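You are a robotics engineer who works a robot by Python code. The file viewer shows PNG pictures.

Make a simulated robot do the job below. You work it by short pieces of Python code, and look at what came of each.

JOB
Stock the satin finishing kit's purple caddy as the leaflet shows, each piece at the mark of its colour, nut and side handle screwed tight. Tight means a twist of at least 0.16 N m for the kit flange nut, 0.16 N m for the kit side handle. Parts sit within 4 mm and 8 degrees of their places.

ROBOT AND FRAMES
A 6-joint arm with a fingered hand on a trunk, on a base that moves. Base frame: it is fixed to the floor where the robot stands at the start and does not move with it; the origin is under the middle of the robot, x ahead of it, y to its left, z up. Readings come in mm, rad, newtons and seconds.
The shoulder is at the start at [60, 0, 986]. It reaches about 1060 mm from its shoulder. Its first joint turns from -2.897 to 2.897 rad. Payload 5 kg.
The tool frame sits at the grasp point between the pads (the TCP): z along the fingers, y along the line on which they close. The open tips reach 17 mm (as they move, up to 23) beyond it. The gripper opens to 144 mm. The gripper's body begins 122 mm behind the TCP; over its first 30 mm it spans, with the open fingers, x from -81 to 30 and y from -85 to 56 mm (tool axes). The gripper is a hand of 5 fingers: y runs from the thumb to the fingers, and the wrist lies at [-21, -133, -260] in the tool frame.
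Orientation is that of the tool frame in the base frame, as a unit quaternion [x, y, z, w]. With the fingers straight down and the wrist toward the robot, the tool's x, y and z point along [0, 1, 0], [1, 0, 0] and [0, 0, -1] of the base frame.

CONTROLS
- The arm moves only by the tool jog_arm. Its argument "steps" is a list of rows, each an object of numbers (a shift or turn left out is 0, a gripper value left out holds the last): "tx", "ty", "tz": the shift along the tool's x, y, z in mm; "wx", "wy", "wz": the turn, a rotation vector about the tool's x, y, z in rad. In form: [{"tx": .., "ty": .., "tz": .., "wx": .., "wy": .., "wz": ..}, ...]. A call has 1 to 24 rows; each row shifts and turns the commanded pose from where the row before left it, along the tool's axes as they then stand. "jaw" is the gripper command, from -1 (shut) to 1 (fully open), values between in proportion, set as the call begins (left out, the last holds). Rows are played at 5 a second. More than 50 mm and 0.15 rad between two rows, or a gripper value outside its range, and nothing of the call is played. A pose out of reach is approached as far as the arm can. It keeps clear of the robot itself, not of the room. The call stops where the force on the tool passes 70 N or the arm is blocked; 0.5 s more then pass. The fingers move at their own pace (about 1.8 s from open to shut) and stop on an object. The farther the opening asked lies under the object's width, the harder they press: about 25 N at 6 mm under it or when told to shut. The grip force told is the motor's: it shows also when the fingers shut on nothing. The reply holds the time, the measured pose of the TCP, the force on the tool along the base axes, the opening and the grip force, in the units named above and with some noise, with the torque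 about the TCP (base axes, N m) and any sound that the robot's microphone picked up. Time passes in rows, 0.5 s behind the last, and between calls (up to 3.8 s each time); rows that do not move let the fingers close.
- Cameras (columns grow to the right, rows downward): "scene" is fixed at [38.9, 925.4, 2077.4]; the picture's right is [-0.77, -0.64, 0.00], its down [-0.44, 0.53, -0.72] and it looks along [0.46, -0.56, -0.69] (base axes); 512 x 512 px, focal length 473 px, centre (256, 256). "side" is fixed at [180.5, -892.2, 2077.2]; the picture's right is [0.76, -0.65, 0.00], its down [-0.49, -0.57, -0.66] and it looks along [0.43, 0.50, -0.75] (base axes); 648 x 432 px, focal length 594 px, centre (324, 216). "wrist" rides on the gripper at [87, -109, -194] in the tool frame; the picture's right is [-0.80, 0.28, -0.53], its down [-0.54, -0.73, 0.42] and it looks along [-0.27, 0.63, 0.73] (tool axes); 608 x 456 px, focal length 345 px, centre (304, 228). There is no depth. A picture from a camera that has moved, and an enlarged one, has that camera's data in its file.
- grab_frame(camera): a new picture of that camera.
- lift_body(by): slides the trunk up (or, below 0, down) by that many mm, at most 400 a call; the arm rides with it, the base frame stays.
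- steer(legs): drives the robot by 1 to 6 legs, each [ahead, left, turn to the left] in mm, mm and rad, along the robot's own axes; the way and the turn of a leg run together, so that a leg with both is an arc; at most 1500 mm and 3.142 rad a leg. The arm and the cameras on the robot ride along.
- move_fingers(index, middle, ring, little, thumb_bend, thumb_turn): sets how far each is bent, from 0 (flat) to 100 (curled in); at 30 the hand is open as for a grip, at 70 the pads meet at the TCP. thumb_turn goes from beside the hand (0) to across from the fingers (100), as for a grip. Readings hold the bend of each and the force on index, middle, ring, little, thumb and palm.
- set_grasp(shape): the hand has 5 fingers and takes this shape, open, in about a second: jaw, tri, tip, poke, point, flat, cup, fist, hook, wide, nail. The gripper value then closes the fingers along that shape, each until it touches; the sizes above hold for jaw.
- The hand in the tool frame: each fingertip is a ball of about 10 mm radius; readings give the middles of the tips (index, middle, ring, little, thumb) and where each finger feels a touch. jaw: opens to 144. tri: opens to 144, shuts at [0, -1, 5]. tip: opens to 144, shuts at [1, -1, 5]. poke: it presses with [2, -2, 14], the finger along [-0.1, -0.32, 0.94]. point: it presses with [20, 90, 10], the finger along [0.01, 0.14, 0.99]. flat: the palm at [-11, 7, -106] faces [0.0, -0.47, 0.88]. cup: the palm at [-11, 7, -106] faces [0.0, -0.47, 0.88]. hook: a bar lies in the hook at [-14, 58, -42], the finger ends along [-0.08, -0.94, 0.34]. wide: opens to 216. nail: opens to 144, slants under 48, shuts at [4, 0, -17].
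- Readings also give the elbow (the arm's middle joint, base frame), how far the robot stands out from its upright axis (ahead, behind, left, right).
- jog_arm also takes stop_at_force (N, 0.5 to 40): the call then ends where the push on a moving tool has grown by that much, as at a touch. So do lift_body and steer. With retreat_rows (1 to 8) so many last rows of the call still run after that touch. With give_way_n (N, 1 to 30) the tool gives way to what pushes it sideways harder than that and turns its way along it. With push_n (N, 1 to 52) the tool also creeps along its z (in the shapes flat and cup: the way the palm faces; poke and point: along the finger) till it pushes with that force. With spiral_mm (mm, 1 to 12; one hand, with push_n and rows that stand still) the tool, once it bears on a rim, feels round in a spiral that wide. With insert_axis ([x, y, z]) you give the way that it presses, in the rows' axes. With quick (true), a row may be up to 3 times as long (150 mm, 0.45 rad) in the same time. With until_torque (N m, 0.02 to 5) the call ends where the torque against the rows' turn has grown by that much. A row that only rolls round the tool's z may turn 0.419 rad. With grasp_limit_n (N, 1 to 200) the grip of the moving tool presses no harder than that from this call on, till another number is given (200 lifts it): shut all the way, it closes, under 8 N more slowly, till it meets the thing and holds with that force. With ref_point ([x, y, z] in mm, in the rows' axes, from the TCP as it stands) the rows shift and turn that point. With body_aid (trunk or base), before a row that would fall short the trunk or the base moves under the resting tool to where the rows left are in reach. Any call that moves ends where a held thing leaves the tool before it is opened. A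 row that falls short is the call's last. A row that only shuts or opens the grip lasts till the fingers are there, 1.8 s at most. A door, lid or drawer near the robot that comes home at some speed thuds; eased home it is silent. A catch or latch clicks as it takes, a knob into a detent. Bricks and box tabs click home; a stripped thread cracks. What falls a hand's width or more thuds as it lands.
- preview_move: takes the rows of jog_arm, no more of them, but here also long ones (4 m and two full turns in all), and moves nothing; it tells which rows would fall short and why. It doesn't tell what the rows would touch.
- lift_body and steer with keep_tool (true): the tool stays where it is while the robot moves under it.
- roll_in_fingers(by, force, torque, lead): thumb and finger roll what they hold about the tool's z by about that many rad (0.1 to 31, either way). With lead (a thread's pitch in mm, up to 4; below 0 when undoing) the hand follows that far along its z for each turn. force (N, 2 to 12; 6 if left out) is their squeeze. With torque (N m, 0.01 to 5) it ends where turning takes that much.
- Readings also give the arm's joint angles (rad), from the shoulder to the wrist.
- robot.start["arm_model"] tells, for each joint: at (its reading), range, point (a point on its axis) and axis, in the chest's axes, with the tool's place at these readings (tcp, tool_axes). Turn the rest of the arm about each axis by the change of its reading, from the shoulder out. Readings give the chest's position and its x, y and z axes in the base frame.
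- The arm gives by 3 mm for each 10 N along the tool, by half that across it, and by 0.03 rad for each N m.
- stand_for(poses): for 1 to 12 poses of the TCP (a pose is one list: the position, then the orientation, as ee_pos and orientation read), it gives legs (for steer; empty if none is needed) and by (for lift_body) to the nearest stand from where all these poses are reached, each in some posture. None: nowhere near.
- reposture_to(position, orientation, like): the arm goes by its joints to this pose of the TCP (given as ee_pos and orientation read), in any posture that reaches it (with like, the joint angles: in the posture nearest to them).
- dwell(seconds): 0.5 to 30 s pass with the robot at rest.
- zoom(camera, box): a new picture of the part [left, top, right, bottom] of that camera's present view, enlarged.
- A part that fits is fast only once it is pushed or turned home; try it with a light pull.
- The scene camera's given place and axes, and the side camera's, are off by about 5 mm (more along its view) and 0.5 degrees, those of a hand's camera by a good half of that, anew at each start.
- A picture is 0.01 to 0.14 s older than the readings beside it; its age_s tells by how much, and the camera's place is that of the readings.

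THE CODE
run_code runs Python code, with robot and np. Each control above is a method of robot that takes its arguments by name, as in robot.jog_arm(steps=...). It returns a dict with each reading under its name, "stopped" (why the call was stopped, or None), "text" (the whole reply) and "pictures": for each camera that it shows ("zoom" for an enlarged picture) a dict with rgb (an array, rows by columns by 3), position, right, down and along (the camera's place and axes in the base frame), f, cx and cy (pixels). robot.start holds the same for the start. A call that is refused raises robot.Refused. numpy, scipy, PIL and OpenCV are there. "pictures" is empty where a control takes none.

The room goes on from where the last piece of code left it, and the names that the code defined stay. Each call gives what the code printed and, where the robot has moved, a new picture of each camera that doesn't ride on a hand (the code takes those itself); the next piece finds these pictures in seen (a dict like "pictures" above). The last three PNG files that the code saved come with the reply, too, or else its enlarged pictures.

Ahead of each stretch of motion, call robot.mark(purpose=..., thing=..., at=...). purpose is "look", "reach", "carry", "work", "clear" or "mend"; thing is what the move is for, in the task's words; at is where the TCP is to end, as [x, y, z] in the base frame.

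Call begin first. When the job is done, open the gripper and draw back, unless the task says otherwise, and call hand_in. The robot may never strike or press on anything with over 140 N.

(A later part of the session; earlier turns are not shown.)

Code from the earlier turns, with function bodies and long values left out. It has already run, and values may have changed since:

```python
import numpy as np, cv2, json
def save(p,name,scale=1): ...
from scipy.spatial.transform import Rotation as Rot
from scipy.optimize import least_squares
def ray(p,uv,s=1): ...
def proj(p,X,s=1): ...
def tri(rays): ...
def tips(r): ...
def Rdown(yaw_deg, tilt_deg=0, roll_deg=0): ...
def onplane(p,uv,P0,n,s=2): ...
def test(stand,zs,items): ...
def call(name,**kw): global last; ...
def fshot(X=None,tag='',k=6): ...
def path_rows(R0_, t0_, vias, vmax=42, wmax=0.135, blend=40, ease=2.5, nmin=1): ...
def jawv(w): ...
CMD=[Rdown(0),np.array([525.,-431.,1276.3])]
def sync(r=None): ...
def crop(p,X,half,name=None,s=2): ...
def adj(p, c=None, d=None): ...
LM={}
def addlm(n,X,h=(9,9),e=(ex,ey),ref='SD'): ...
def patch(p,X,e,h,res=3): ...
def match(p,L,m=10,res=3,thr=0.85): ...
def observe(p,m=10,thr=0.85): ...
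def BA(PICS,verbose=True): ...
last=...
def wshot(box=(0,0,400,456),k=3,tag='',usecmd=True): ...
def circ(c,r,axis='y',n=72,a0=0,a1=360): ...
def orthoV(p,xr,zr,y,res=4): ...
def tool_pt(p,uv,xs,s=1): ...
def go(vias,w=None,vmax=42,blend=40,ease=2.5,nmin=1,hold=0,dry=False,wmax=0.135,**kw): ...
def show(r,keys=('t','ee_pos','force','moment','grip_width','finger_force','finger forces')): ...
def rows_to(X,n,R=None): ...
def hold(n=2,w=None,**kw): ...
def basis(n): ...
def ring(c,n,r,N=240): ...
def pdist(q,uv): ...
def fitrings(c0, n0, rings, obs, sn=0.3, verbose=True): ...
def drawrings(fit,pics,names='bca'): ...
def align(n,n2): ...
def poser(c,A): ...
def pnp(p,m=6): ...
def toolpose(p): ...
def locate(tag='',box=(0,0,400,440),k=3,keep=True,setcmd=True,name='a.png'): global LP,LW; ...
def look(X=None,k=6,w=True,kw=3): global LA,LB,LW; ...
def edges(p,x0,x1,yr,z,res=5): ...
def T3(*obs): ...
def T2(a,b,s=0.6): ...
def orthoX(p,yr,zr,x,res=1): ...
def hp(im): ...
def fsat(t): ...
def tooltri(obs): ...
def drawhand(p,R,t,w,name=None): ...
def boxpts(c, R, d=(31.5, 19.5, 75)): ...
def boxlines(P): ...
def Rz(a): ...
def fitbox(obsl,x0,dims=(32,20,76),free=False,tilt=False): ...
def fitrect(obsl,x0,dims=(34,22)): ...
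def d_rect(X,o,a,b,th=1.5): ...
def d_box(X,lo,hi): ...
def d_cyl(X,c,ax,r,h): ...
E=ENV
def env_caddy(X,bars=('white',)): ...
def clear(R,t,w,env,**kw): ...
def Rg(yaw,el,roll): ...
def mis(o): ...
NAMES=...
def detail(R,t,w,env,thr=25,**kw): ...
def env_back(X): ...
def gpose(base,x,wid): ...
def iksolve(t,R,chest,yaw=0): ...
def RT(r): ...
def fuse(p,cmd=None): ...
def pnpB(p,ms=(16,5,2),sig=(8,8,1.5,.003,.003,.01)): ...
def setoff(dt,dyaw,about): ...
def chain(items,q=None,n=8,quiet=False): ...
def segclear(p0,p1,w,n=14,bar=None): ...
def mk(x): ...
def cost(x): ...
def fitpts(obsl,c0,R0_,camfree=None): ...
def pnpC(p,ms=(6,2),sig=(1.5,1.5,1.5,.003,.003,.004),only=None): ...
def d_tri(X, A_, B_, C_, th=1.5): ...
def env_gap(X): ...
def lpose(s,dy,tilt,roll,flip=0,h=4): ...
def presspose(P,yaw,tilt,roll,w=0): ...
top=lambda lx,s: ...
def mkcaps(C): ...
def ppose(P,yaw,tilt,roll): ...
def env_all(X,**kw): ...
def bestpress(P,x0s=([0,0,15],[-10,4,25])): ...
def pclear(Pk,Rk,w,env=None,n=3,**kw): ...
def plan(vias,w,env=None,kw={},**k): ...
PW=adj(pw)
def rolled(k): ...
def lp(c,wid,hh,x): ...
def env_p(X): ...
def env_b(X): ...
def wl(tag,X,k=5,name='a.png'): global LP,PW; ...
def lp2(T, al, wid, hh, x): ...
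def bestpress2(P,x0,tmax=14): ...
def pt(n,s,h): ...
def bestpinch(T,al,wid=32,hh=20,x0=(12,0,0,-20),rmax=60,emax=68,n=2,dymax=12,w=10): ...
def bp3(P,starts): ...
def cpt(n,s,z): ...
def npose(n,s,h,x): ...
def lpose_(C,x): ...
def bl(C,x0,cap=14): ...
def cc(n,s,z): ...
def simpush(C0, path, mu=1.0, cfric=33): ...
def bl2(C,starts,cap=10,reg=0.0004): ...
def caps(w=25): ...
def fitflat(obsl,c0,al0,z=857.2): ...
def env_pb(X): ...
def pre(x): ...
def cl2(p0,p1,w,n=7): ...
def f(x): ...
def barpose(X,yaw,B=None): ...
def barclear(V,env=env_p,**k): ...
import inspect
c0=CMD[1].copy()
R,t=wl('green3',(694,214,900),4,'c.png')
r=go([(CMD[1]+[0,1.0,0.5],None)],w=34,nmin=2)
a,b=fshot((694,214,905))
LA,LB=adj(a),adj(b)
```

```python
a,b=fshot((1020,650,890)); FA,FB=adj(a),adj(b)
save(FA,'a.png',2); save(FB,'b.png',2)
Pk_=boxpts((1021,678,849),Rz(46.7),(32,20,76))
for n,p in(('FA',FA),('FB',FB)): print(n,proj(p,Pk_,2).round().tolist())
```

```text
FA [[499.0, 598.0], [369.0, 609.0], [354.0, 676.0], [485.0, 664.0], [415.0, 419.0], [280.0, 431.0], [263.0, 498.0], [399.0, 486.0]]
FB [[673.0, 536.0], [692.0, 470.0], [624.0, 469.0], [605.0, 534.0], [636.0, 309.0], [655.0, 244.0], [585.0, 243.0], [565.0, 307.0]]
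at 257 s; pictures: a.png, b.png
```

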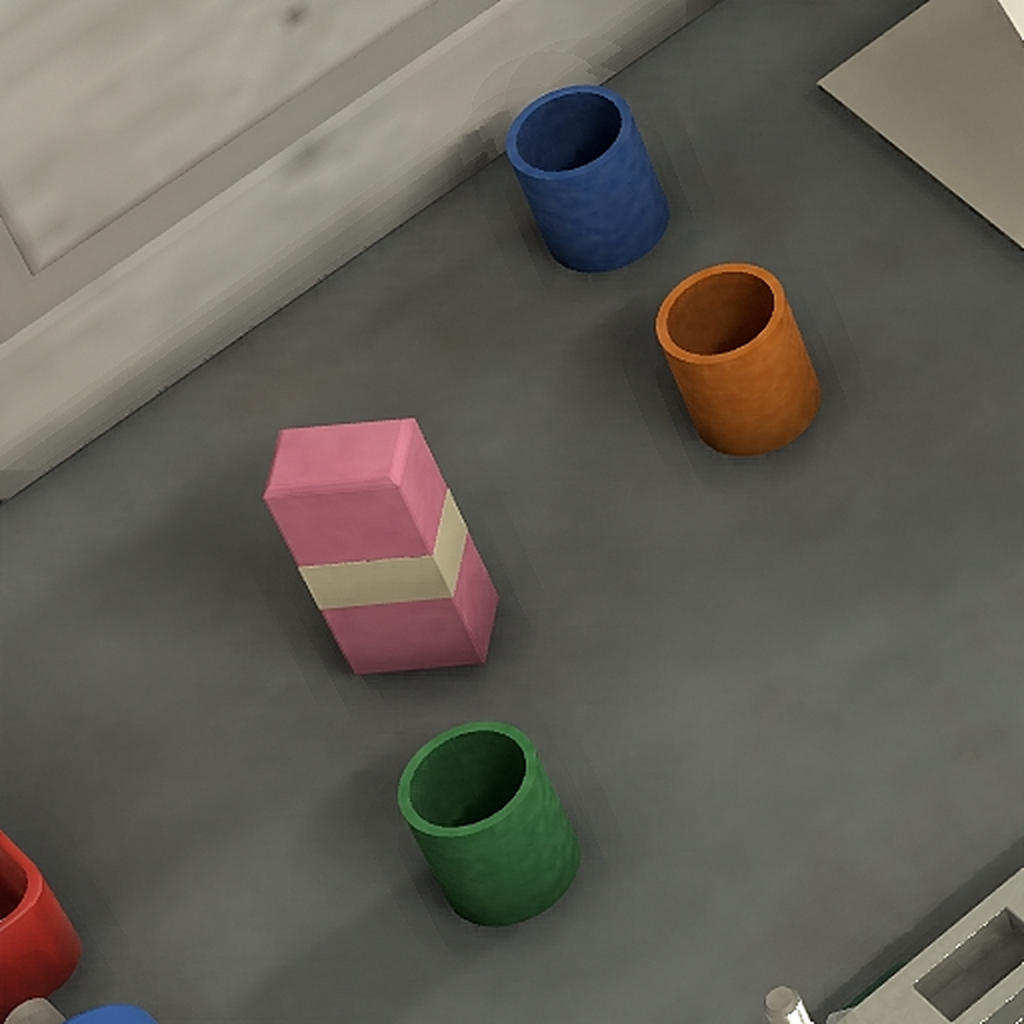

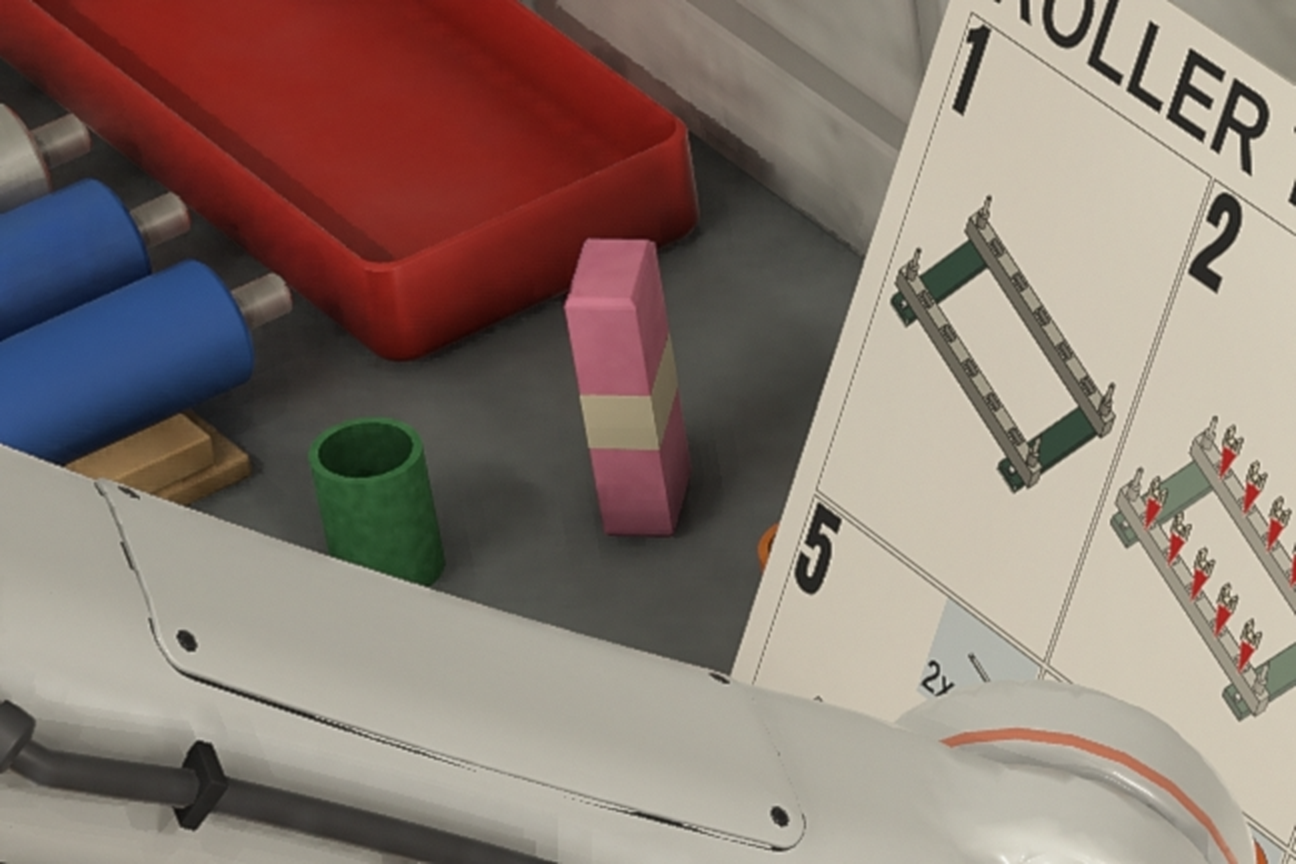

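```python
ob=[(FA,[(0,(498,597)),(2,(355,674)),(3,(485,662)),(4,(415,419)),(5,(280,431)),(6,(263,496))]),(FB,[(0,(673,535)),(3,(605,533)),(5,(655,243)),(6,(585,242)),(7,(566,306))])]
xp,(P,Rb)=fitbox(ob,[1021,678,849,46.7],free=True)
xp,(P,Rb)=fitbox(ob,[1021,678,849,46.7],free=False)
print({k:np.round(v,1).tolist() if not isinstance(v,dict) else '...' for k,v in E.items()})
print(list(LM.keys()) if isinstance(LM,dict) else type(LM))
```

```text
[1021.    677.91  849.37   46.74    0.      0.     31.87   19.64   75.97] res [ 0.2  0.  -0.1  0.1  0.   0.1 -0.2 -0.1 -0.  -0.2  0.1  0.1 -0.  -0.1  0.1 -0.1 -0.2  0.1  0.2 -0.1 -0.   0.1]
[1021.04  677.9   849.34   46.74    0.      0.     32.     20.     76.  ] res [ 0.3 -0.1 -0.2  0.2  0.1  0.3 -0.1 -0.3 -0.1 -0.4 -0.   0.3  0.2 -0.1 -0.  -0.   0.   0.1  0.  -0.1 -0.2  0.1]
{'RT_TL': [1053.0, 504.9, 1112.4], 'RT_TR': [1061.1, 84.7, 1111.6], 'RT_BL': [903.8, 502.3, 852.5], 'RT_BR': [912.7, 82.1, 849.2], 'SF_TL': [1036.0, -26.4, 1112.1], 'SF_TR': [1038.9, -447.1, 1111.6], 'SF_BL': [887.6, -27.1, 852.2], 'sill top': [1099.7, -354.7, 1175.3]}
['sf00', 'sf01', 'sf02', 'sf03', 'sf04', 'sf05', 'sf06', 'rt00', 'rt01', 'rt02', 'rt03', 'rt04', 'rt05', 'sf10', 'sf11', 'sf12', 'sf13', 'sf14', 'sf15', 'sf16', 'rt10', 'rt11', 'rt12', 'rt13', 'rt14', 'rt15', 'sf20', 'sf21', 'sf22', 'sf23', 'sf24', 'sf25', 'sf26', 'rt20', 'rt21', 'rt22', 'rt23', 'rt24', 'rt25', 'sf30', 'sf31', 'sf32', 'sf33', 'sf34', 'sf35', 'sf36', 'rt30', 'rt31', 'rt32', 'rt33', 'rt34', 'rt35', 'sf40', 'sf41', 'sf42', 'sf43', 'sf44', 'sf45', 'sf46', 'rt40', 'rt41', 'rt42', 'rt43', 'rt44', 'rt45', 'sf50', 'sf51', 'sf52', 'sf53', 'sf54', 'sf55', 'sf56', 'rt50', 'rt51', 'rt52', 'rt53', 'rt54', 'rt55', 'h_red', 'h_grey', 'h_white', 'h_yel', 'h_handle', 'tag_green', 'tag_white',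 'tag_pink', 'tag_red', 'tag_grey', 'tag_white2', 'tag_yel', 'ttag0', 'ttag1', 'ttag2', 'ttag3', 'ttag4', 'ttag5', 'ttag6', 'nut', 'rackFL', 'rackFR', 'rk_brL', 'rk_brR', 'rk_reL', 'rk_reR', 'rk_blL', 'rk_blR', 'rk_taL', 'rk_taR', 'rk_roL', 'rk_roR', 'rk_yeL', 'rk_yeR', 'rk_grL', 'rk_grR', 'rb_reL', 'rb_reR', 'rb_blL', 'rb_blR', 'rb_taL', 'rb_taR', 'rb_roL', 'rb_yeL', 'rb_grL', 'rb_outR', 'nh0', 'nh1', 'nh2', 'pr_FL', 'pr_BL', 'pr_FR', 'sg00', 'sg10', 'sg20', 'sg01', 'sg11', 'sg21', 'sg02', 'sg12', 'sg22', 'g0', 'g1', 'g2', 'g3', 'g4', 'g5', 'g6', 'g7', 'g8', 'g9', 'g10']
at 257 s; pictures: none, as the robot has not moved
```

```python
PINK=np.array([1021.0,677.9,849.3]); PY=46.74
SL=dict(black=(703,537),green=(950,705),orange=(1025,593),blue=(1100,580))
def env_left(X,skip=()):
    d=env_all(X,bars=('white','green')); d['bench']=X[:,2]-849+4
    for k,(x_,y_) in SL.items():
        if k not in skip: d['sl_'+k]=d_cyl(X,(x_,y_,867),(0,0,1),16,36)
    d['tray']=d_box(X,(960,745,850),(1150,1100,890)); d['skirt']=d_box(X,(1125,-1000,850),(1200,1500,900))
    d['frame']=d_box(X,(600,335,850),(830,720,897))
    return d
for tilt,roll,dep in((-10,0,6),(-10,0,8),(-5,0,7),(0,0,7),(-10,5,7),(-5,5,7),(-15,5,8)):
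    # TCP so that the middle of the two tip centres lies dep under the bar's top
    Rg=Rdown(PY,tilt,roll); tg=PINK+[0,0,76-dep]-Rg@np.array([0,-1,4.7])
    A=Rz(90.7-PY); out=[]
    for foot in(857,862,867):
        tp=np.array([694.8,106.3,foot])+A@(tg-PINK)
        out.append((foot,[ (round(clear(A@Rg,tp,w,env_caddy,bars=('white','green'))[0],1),)+clear(A@Rg,tp,w,env_caddy,bars=('white','green'))[1:] for w in(30,36)]))
    print(tilt,roll,dep,'grasp clear',clear(Rg,tg,50,env_left),'wrist dist',np.linalg.norm(tg+Rg@[-21,-133,-260]-[332,133,1066]).round()); print('   ',out)
print(NAMES)
```

```text
-10 0 6 grasp clear (np.float64(44.69412291683169), 'tray', 0) wrist dist 715.0
    [(857, [(np.float64(1.9), 'white', 0), (np.float64(0.4), 'white', 0)]), (862, [(np.float64(4.3), 'white', 0), (np.float64(1.8), 'white', 0)]), (867, [(np.float64(6.7), 'white', 0), (np.float64(4.8), 'white', 0)])]
-10 0 8 grasp clear (np.float64(43.433305213805916), 'tray', 0) wrist dist 715.0
    [(857, [(np.float64(0.6), 'white', 0), (np.float64(-1.2), 'white', 0)]), (862, [(np.float64(3.7), 'white', 0), (np.float64(1.0), 'white', 0)]), (867, [(np.float64(5.6), 'white', 0), (np.float64(3.5), 'white', 0)])]
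-5 0 7 grasp clear (np.float64(41.98256336863562), 'tray', 0) wrist dist 737.0
    [(857, [(np.float64(-1.1), 'white', 0), (np.float64(-3.2), 'white', 0)]), (862, [(np.float64(2.3), 'white', 0), (np.float64(0.3), 'white', 0)]), (867, [(np.float64(4.8), 'white', 0), (np.float64(2.4), 'white', 0)])]
0 0 7 grasp clear (np.float64(40.15468204275305), 'tray', 0) wrist dist 761.0
    [(857, [(np.float64(-2.9), 'white', 0), (np.float64(-5.7), 'white', 0)]), (862, [(np.float64(-0.2), 'white', 0), (np.float64(-2.0), 'white', 0)]), (867, [(np.float64(3.8), 'white', 0), (np.float64(1.1), 'white', 0)])]
-10 5 7 grasp clear (np.float64(44.04505446587641), 'tray', 0) wrist dist 720.0
    [(857, [(np.float64(1.3), 'white', 0), (np.float64(-0.3), 'white', 0)]), (862, [(np.float64(3.9), 'white', 0), (np.float64(1.3), 'white', 0)]), (867, [(np.float64(6.1), 'white', 0), (np.float64(4.1), 'white', 0)])]
-5 5 7 grasp clear (np.float64(41.96893166683248), 'tray', 0) wrist dist 742.0
    [(857, [(np.float64(-1.1), 'white', 0), (np.float64(-3.2), 'white', 0)]), (862, [(np.float64(2.4), 'white', 0), (np.float64(0.3), 'white', 0)]), (867, [(np.float64(4.8), 'white', 0), (np.float64(2.4), 'white', 0)])]
-15 5 8 grasp clear (np.float64(38.644548948324655), 'RT', 19) wrist dist 699.0
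    [(857, [(np.float64(3.2), 'white', 0), (np.float64(0.9), 'white', 0)]), (862, [(np.float64(4.7), 'white', 0), (np.float64(2.4), 'white', 0)]), (867, [(np.float64(7.1), 'white', 0), (np.float64(5.4), 'white', 0)])]
['idx0', 'idx1', 'idx2', 'th0', 'th1', 'th2', 'th3', 'm0', 'm1', 'm2', 'r0', 'r1', 'r2', 'l0', 'l1', 'l2', 'palmI', 'palmM', 'palmR', 'palmL', 'wr0', 'wr1', 'wrist', 'camarm', 'cam']
at 257 s; pictures: none, as the robot has not moved
```

```python
CMD[1]=CMD[1]+[0.7,0.5,0.2]
Rg=Rdown(PY,-10,0); tg=PINK+[0,0,76-10]-Rg@np.array([0,-1,4.7]); print(tg)
def env_left2(X):
    d=env_left(X); d['pink']=d_cyl(X,PINK+[0,0,39],(0,0,1),19,78); return d
V=[(CMD[1]+[0,1,55],None),((745,400,1030),Rdown(72,-4,4)),((900,615,1020),Rdown(52,-10,0)),(tg+[0,0,48],Rg)]
plan(V,34,env_left2,blend=45); chain(V); rows,Pk,Rk=go(V,dry=True,blend=45)
print(Pk[:5].round(1))
```

```text
[1021.12  678.02  920.1 ]
clear [-3, 6, 31, 48, 59, 85, 108, 112, 111, 110, 108, 96, 86, 86, 85, 67, 45, 27, 19] min -2.8 green th0
[701. 217. 996.] [ 0.14  0.07  2.03  0.17  1.65 -2.43] err 0.0 0.0 minbend 1.53
[ 745  400 1030] [-0.27 -0.02  2.04  0.53  1.07 -1.71] err 0.0 0.0 minbend 1.07
[ 900  615 1020] [-0.61  0.43  1.53  0.41  0.51 -0.83] err 0.0 0.0 minbend 0.51
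[1021.  678.  968.] [-0.6   0.89  0.92  0.14  0.63 -0.57] err 0.0 0.0 minbend 0.51
18 rows; every row is in reach
fingertips at the last pose, as now bent (base frame): [[1038.0, 701.0, 969.0], [1018.0, 661.0, 1053.0], [1031.0, 642.0, 1061.0], [1041.0, 628.0, 1067.0], [1001.0, 662.0, 961.0]]
[[ 701.5  215.9  941. ]
 [ 701.5  216.1  953.8]
 [ 703.   222.9  980.3]
 [ 710.2  253.8 1002.6]
 [ 719.3  291.9 1009.9]]
at 257 s; pictures: scene, side
```

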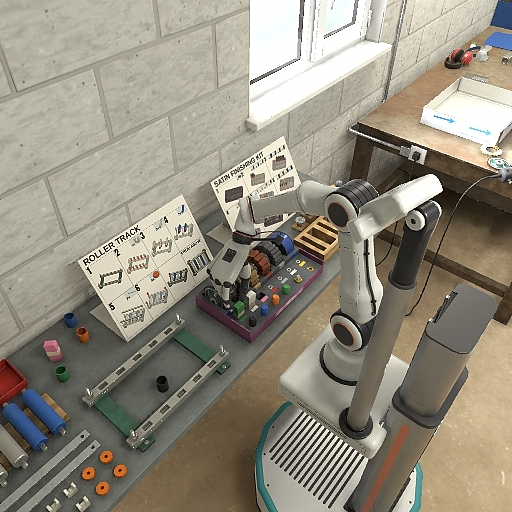

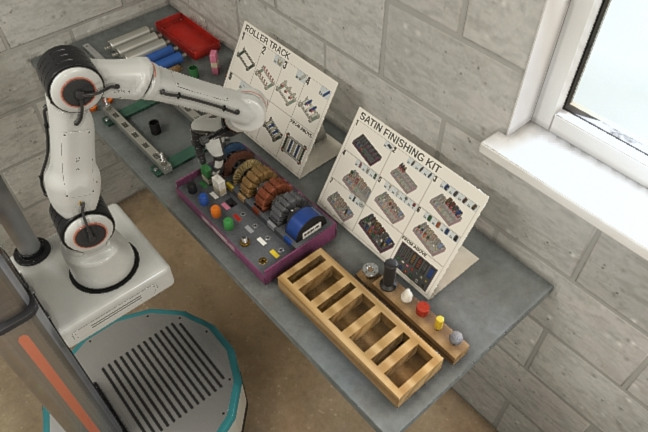

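```python
r=go([(CMD[1]+[0,0.5,32],None)],vmax=20)
robot.mark(purpose='reach',thing='pink bar',at=[float(v) for v in tg])
V=[((712,262,1010),Rdown(86,-1,7)),((755,410,1030),Rdown(72,-4,4)),((900,615,1020),Rdown(52,-10,0)),(tg+[0,0,42],Rg)]
plan(V,54,env_left2,blend=45)
r=go(V,w=54,blend=45)
p=wshot((0,0,400,440),3,'pink',usecmd=False); PW0=p; q=adj(p); save(q,'c.png')
a,b=fshot((1021,678,930)); LA,LB=adj(a),adj(b)
save(LA,'a.png',2); save(LB,'b.png',2)
Pk_=boxpts(PINK,Rz(PY),(32,20,76)); print(proj(q,Pk_).round().tolist())
```

```text
t 258.2 | ee_pos [701.2, 221.3, 975.1] | force [0.0, 0.3, -0.2] | moment [0.03, 0.02, -0.03] | grip_width 33.5 | finger_force 0.0 | finger forces [0.1, 0.0, 0.0, 0.0, 0.0, 0.1] | yaw 91.0 tilt 8.8
    meas-cmd [-1.12  1.53  2.08] [ 0.23 -0.41 -0.26]
clear [23, 32, 45, 55, 74, 104, 111, 111, 109, 107, 96, 86, 85, 85, 63, 43, 27, 16] min 15.8 pink th0
t 262.7 | ee_pos [1020.3, 682.1, 964.2] | force [0.2, 0.2, -0.1] | moment [0.02, -0.01, 0.01] | grip_width 53.3 | finger_force 0.1 | finger forces [0.0, 0.0, 0.1, 0.0, 0.0, 0.1] | yaw 46.7 tilt 10.1
    meas-cmd [-1.34  0.47  2.1 ] [ 0.15  0.08 -0.01]
[[685.0, 1133.0], [722.0, 1034.0], [666.0, 1004.0], [625.0, 1103.0], [823.0, 1045.0], [853.0, 937.0], [791.0, 900.0], [754.0, 1007.0]]
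at 263 s; pictures: scene, side, c.png, a.png, b.png
```

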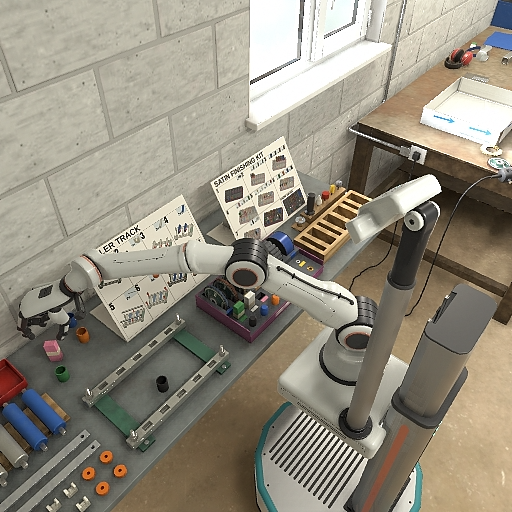

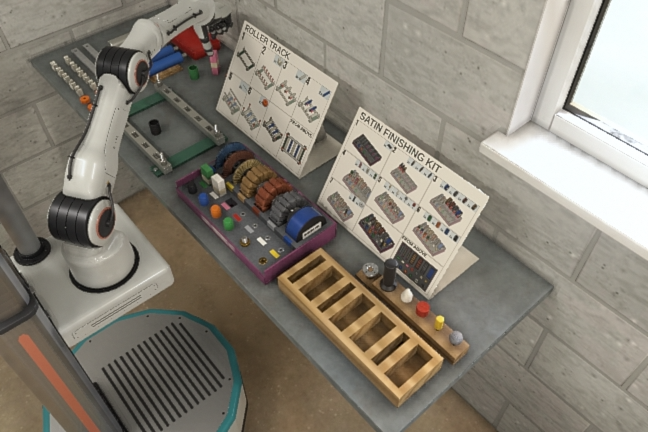

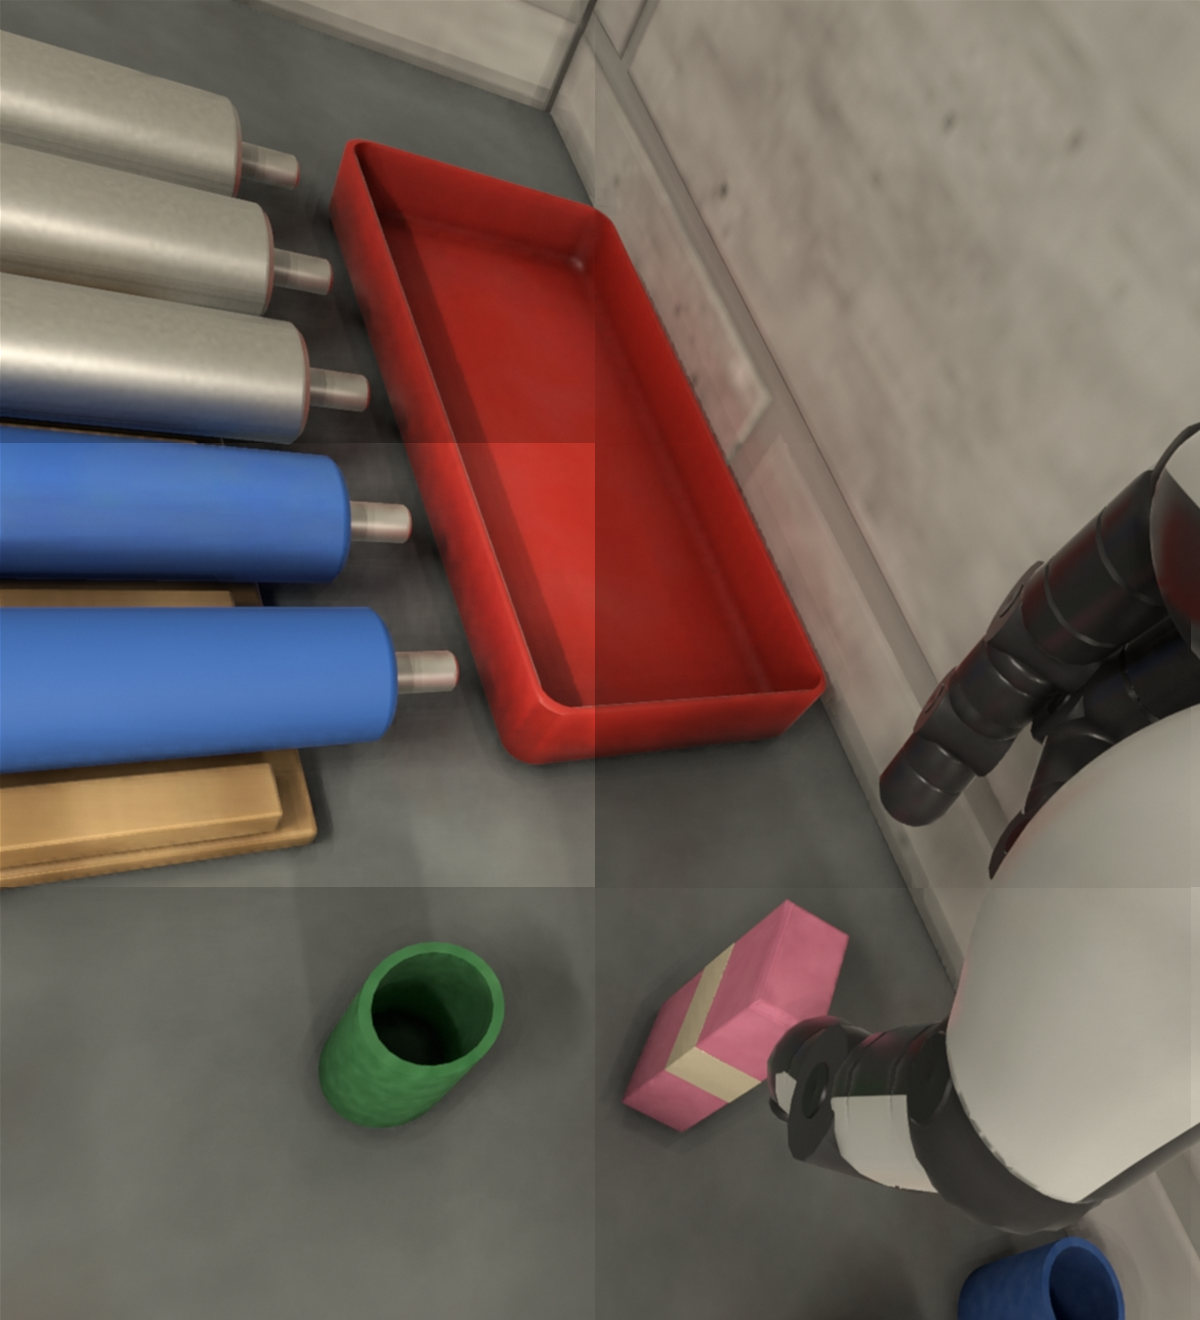

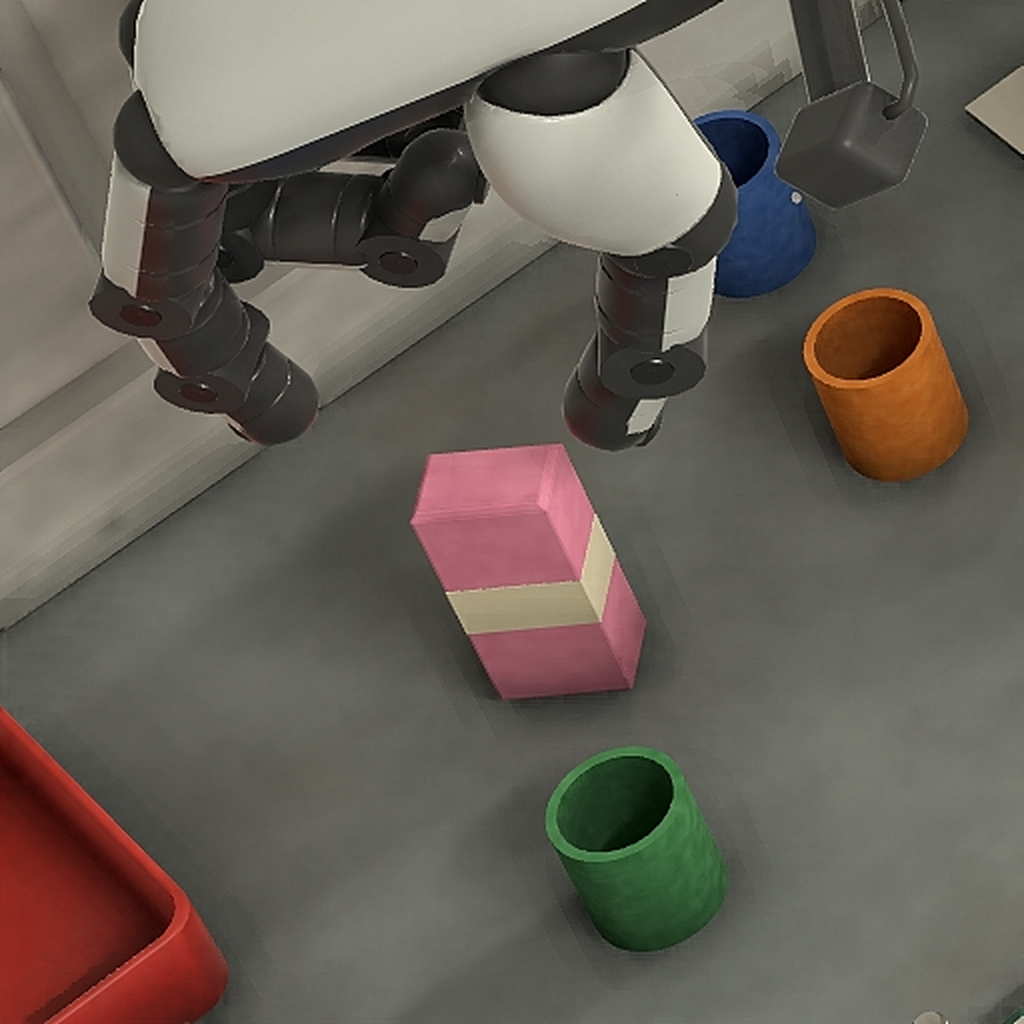

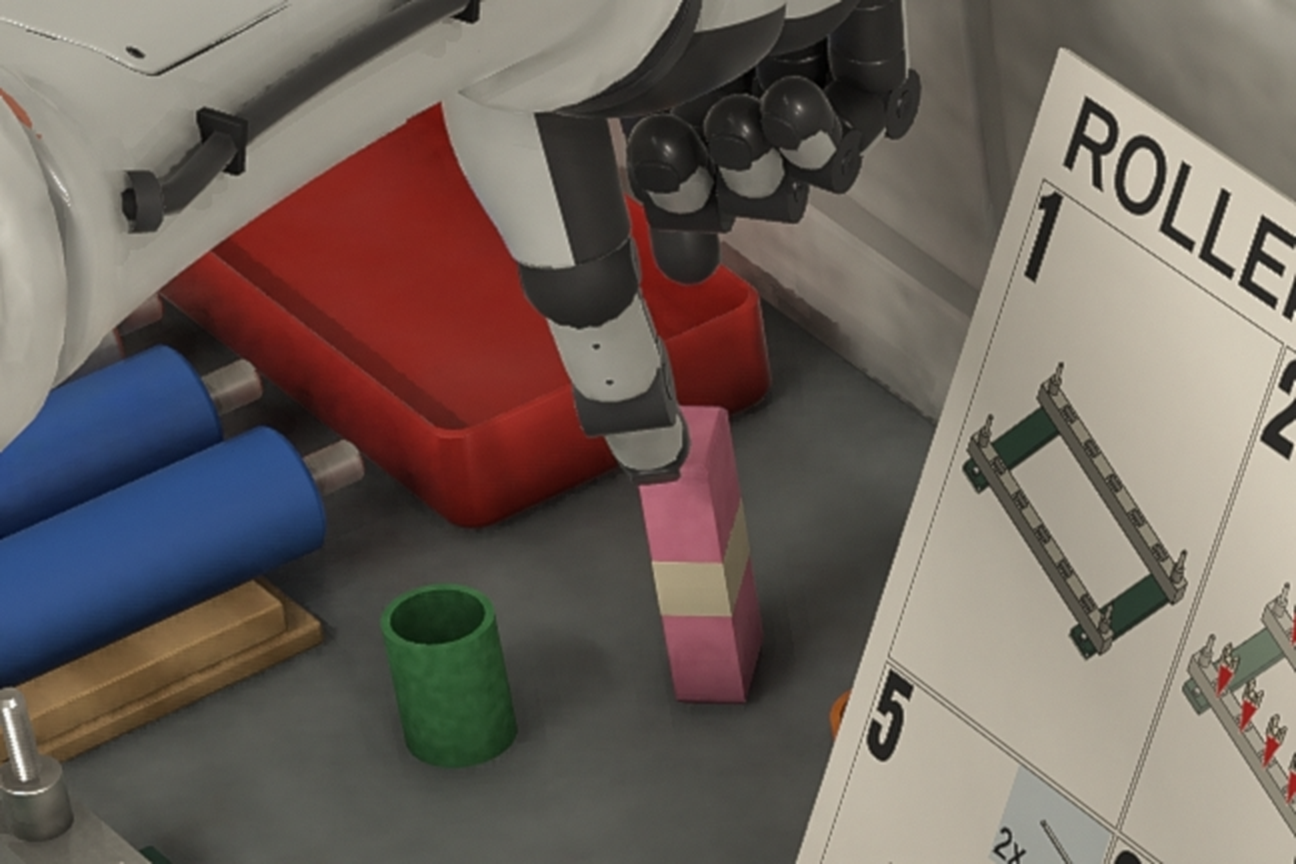

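```python
tp=tips(last)[[0,4]]; print(tp, proj(LA,tp,2).round(), proj(LB,tp,2).round())
print('idx',tri([ray(LA,(276,402),2),ray(LB,(688,252),2)]),'th',tri([ray(LA,(609,405),2),ray(LB,(649,438),2)]))
def pnp_pts(p,X,uv,sig=(1.5,1.5,1.5,.003,.003,.004),s=1):
    X=np.array(X,float); uv=np.array(uv,float)/s
    def f(d):
        q=adj(p,None,d); dist=(X-q['position'])@q['along']
        return np.r_[d/np.array(sig),((proj(q,X)-uv)*(dist/q['f'])[:,None]/0.25).ravel()]
    so=least_squares(f,np.zeros(6),loss='soft_l1'); p['d']=so.x; print('d',so.x[:3],np.degrees(so.x[3:]),'res',(so.fun[6:]*0.25).round(1))
    R,t=toolpose(p); print('true-cmd',t-CMD[1],np.degrees(Rot.from_matrix(R@CMD[0].T).as_rotvec())); return R,t
R,t=pnp_pts(PW0,Pk_[[0,3,6,5]],[(682,1132),(623,1101),(788,900),(849,935)])
drawhand(LA,R,t,53.3,'a.png'); drawhand(LB,R,t,53.3,'b.png')
```

```text
[[1044.82  706.56  965.19]
 [ 994.05  650.91  952.94]] [[275. 405.]
 [616. 404.]] [[676. 243.]
 [640. 434.]]
idx (array([1047.63,  705.27,  962.1 ]), [np.float64(0.4066718190039073), np.float64(0.4066718190038441)]) th (array([997.13, 651.51, 950.09]), [np.float64(0.26893158417147955), np.float64(0.26893158417121915)])
d [-0.23 -0.62  1.33] [-0.03 -0.02 -0.02] res [ 0.2 -0.1 -0.3  0.1 -0.1 -0.2  0.2  0.2]
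true-cmd [ 0.09 -0.53  3.54] [ 0.07 -0.06  0.03]
at 263 s; pictures: a.png, b.png
```

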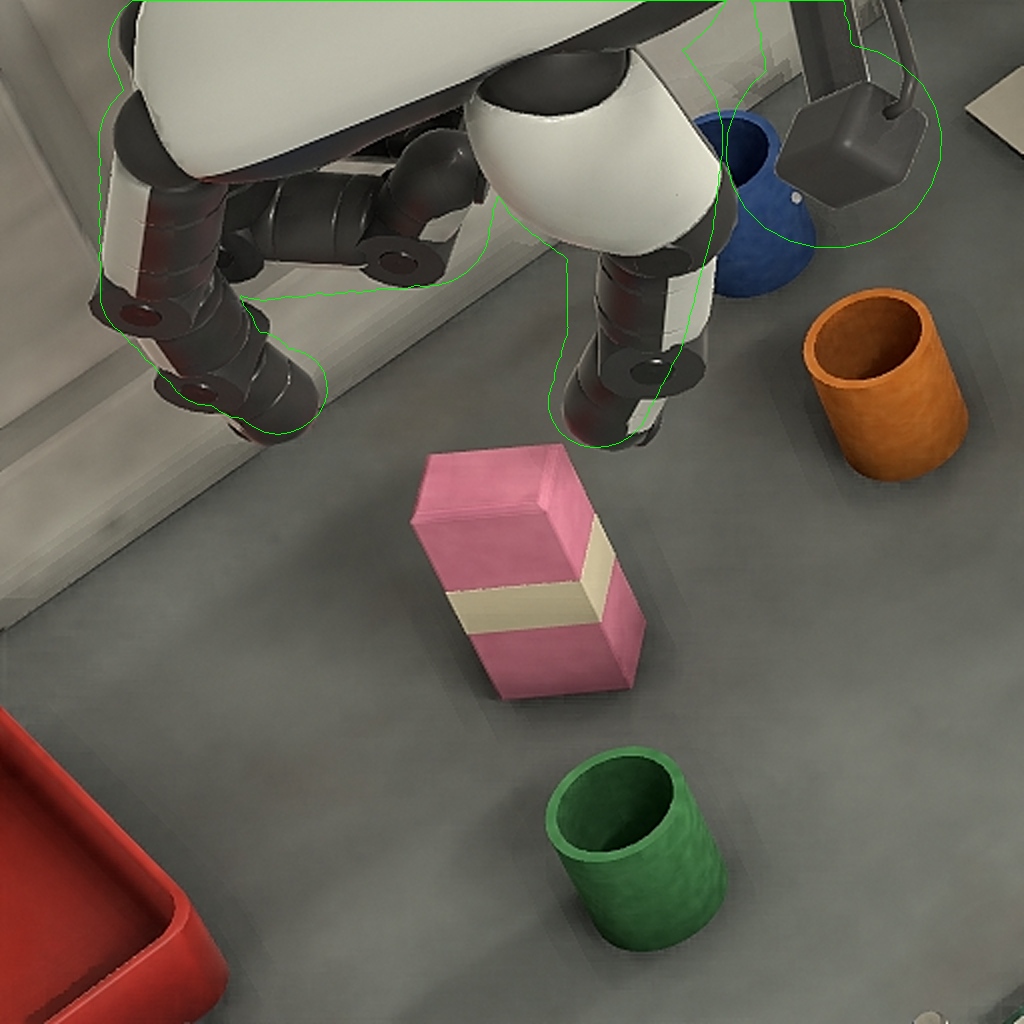

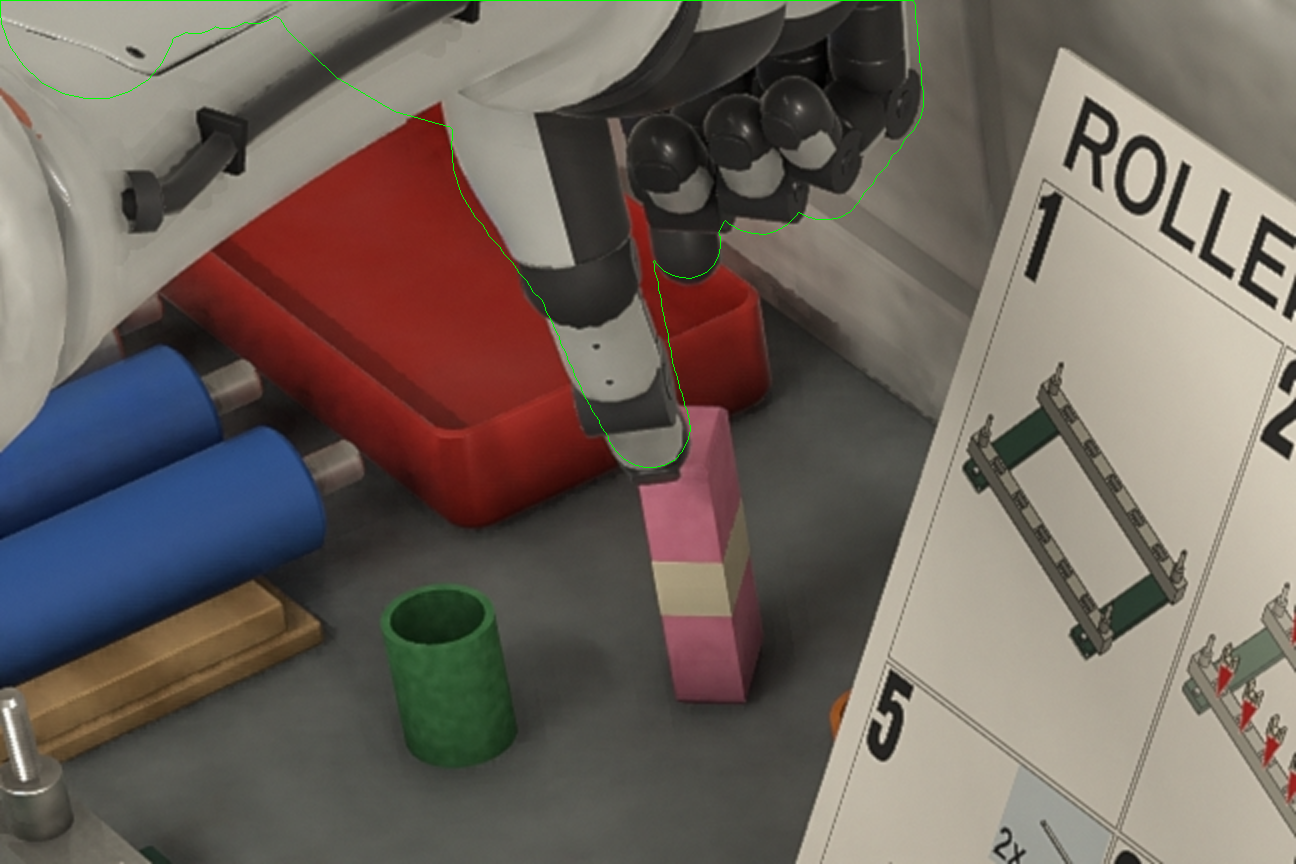

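```python
CMD[1]=CMD[1]+[0.7,0,0.5]
r=go([(tg,Rg)],vmax=22)
r=hold(2,w=0)
p=wshot((100,200,400,440),3,'pinkgrip',usecmd=False); PW1=p; save(adj(p),'c.png')
a,b=fshot((1021,678,910)); LA,LB=adj(a),adj(b)
save(LA,'a.png',2); save(LB,'b.png',2)
for n,p_,s in(('LA',LA,2),('LB',LB,2),('W',adj(p),1)): print(n,proj(p_,Pk_,s).round().tolist())
```

```text
t 263.6 | ee_pos [1019.9, 681.7, 921.7] | force [-1.2, -0.5, 1.0] | moment [0.04, -0.02, 0.01] | grip_width 53.3 | finger_force 0.1 | finger forces [0.1, 0.0, 0.0, 0.0, 0.0, 0.0] | yaw 46.7 tilt 10.1
    meas-cmd [-1.74  0.07  1.6 ] [ 0.15  0.08 -0.01]
t 265.5 | ee_pos [1020.0, 681.7, 921.6] | force [0.3, 0.1, -0.1] | moment [-0.01, -0.01, 0.01] | grip_width 25.5 | finger_force 11.9 | finger forces [11.3, 0.1, 0.1, 0.0, 11.1, 0.1] | yaw 46.7 tilt 10.1
    mean force: [0.06, -0.09, 0.06] / touch: [[-0.2, 12.9, 3.8], -, -, -, [0.0, -20.0, 5.3]]
LA [[622.0, 574.0], [492.0, 586.0], [477.0, 652.0], [608.0, 640.0], [538.0, 395.0], [403.0, 407.0], [386.0, 474.0], [522.0, 462.0]]
LB [[736.0, 640.0], [754.0, 575.0], [686.0, 573.0], [667.0, 639.0], [698.0, 414.0], [717.0, 349.0], [647.0, 347.0], [628.0, 412.0]]
W [[460.0, 487.0], [493.0, 383.0], [434.0, 350.0], [395.0, 453.0], [628.0, 380.0], [651.0, 267.0], [584.0, 225.0], [553.0, 336.0]]
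at 265 s; pictures: scene, side, c.png, a.png, b.png
```

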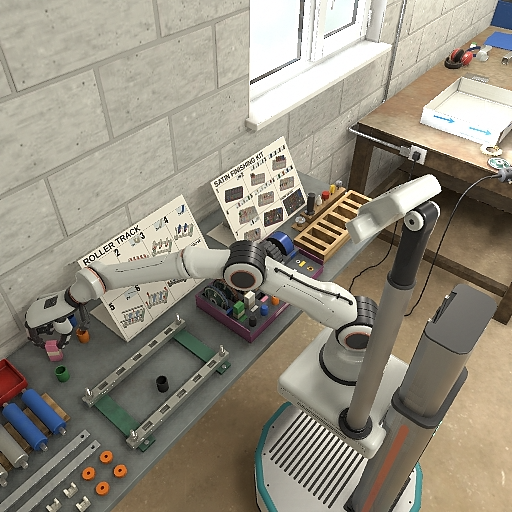

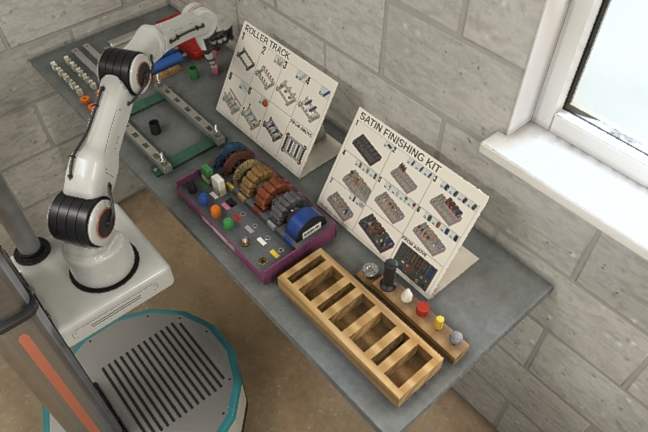

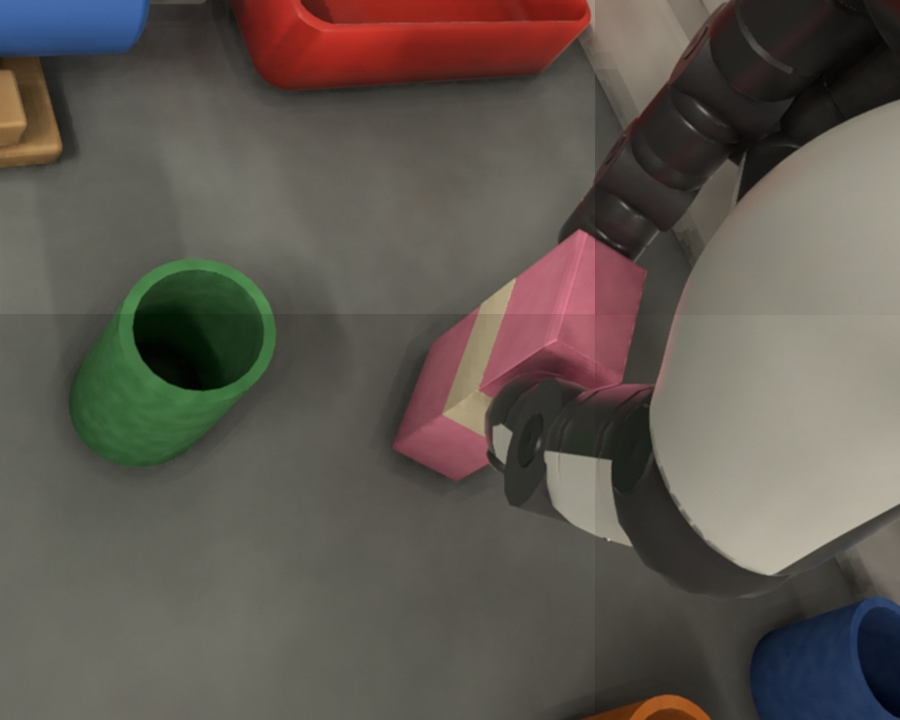

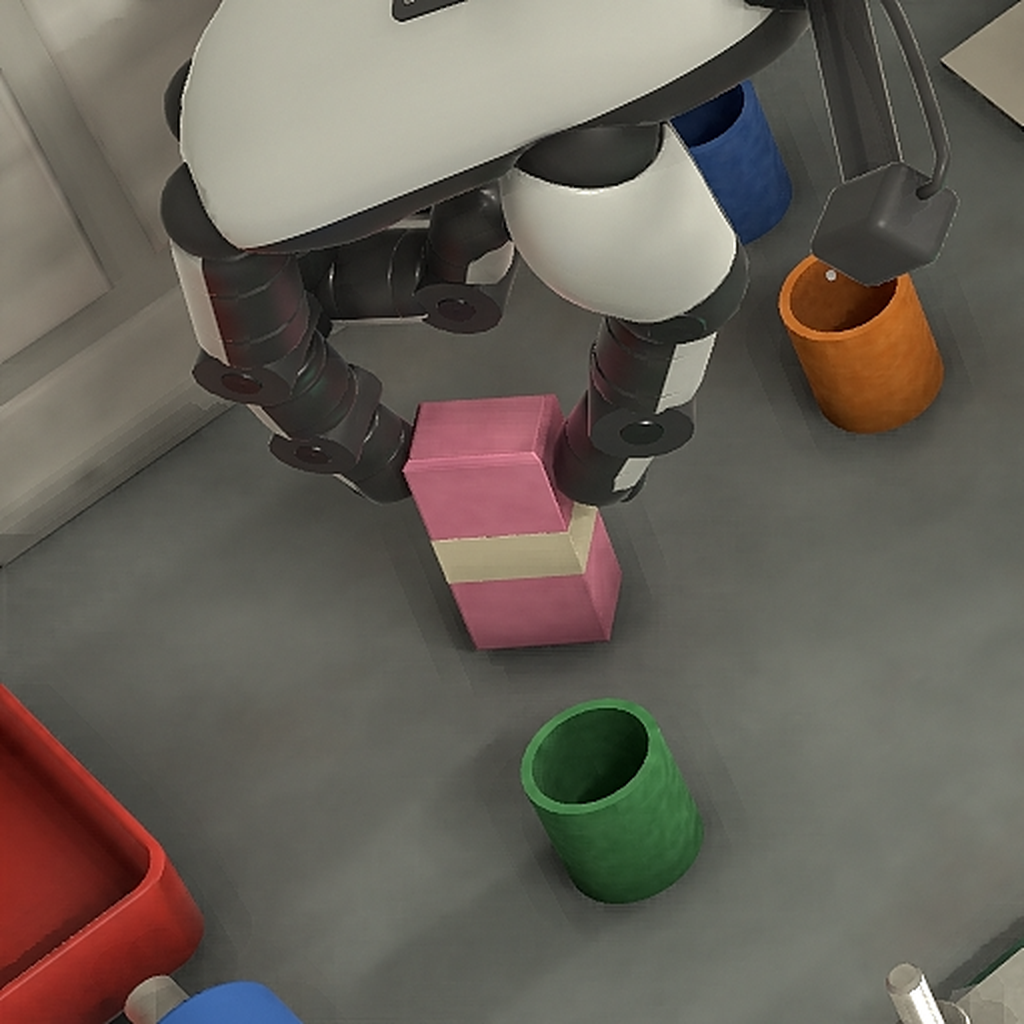

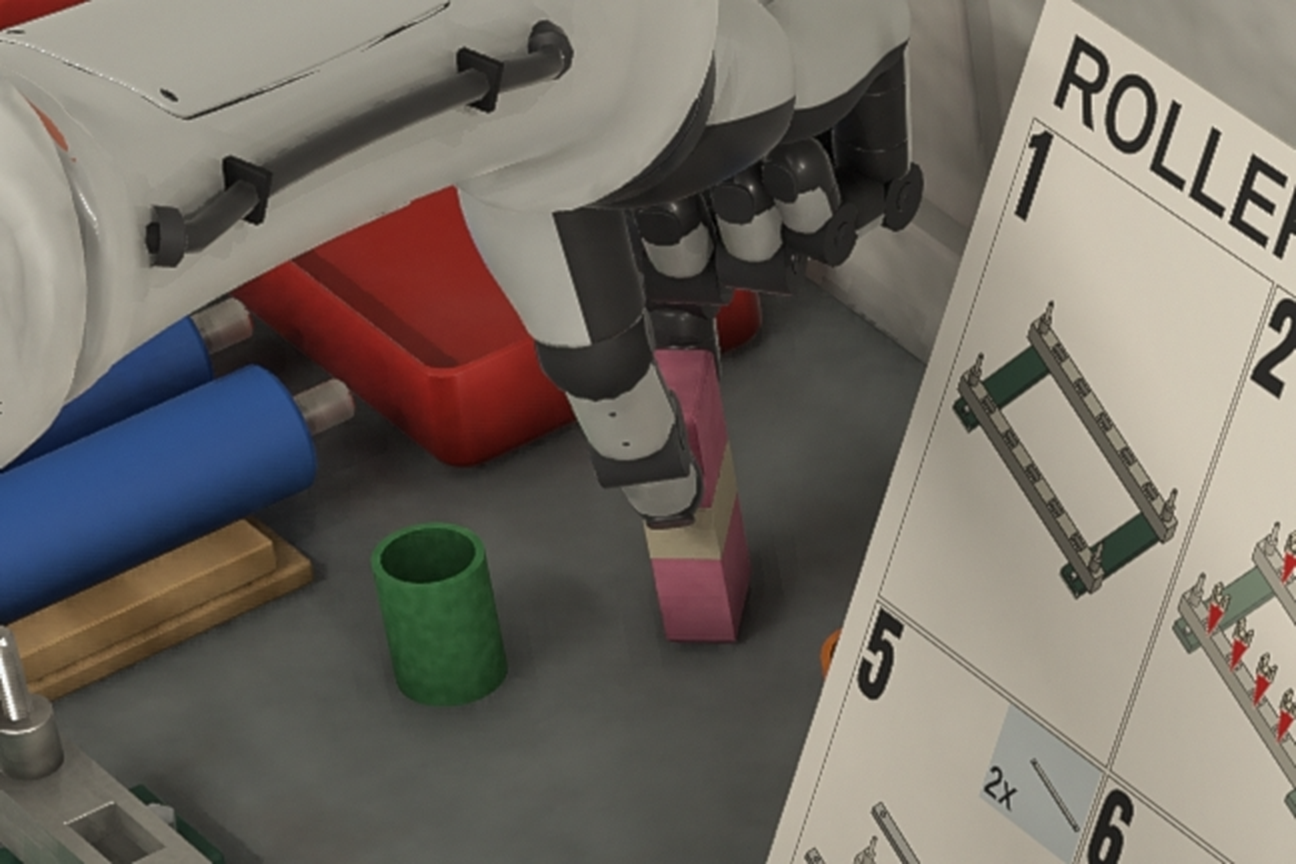

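```python
ob=[(LA,[(0,(622,573)),(2,(477,648)),(3,(610,640)),(4,(556,397)),(5,(420,404)),(6,(404,470))]),(LB,[(0,(737,640)),(3,(667,638)),(5,(713,351))])]
x,(P,Rb)=fitbox(ob,[1021,678,849,46.7],free=False,tilt=True)
R,t=pnp_pts(PW1,P[[0,3,6,5]],[(456,480),(393,447),(581,229),(647,271)])
BIN=(CMD[0].T@Rb,CMD[0].T@(x[:3]-CMD[1])); print(BIN)
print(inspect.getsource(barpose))
tp,Rp=barpose((694.8,106.3,893),90.6)
def env_left3(X):
    d=env_left(X); d['bench']=X[:,2]-845; return d
V=[(CMD[1]+[0,0,70],None),((900,605,1030),Rdown(52,-10,0)),((745,400,1045),Rdown(72,-10,0)),((690,200,1045),Rdown(86,-10,0)),(tp+[0,0,60],Rp),(tp,Rp)]
plan(V,26,env_left3,blend=45); barclear(V,env_left3,blend=45); chain(V); print(tp)
```

```text
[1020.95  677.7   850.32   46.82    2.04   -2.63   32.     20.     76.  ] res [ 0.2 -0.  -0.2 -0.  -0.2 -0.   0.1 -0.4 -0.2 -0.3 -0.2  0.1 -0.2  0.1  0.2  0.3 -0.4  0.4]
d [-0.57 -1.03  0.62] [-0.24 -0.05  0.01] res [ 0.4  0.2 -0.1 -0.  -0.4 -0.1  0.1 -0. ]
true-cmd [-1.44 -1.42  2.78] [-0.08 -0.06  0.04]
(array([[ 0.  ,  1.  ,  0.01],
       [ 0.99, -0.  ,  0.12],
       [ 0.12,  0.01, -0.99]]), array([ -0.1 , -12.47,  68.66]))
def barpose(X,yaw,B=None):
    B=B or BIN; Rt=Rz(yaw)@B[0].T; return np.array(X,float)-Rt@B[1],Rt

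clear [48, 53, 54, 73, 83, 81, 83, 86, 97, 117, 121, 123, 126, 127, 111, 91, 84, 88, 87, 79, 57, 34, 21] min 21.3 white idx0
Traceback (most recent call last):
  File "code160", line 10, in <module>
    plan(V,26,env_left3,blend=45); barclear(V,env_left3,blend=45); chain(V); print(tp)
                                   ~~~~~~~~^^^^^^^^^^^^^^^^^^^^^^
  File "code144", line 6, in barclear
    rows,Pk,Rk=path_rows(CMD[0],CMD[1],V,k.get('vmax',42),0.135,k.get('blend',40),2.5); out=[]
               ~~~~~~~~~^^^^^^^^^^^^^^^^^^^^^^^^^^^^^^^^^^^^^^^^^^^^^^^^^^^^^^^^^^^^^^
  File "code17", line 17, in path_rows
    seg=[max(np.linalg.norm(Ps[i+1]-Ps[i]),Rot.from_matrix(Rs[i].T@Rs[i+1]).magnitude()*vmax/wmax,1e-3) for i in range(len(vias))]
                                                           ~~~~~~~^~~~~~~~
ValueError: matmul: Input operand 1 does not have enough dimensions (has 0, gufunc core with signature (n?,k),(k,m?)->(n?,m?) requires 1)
at 265 s; pictures: none, as the robot has not moved
```

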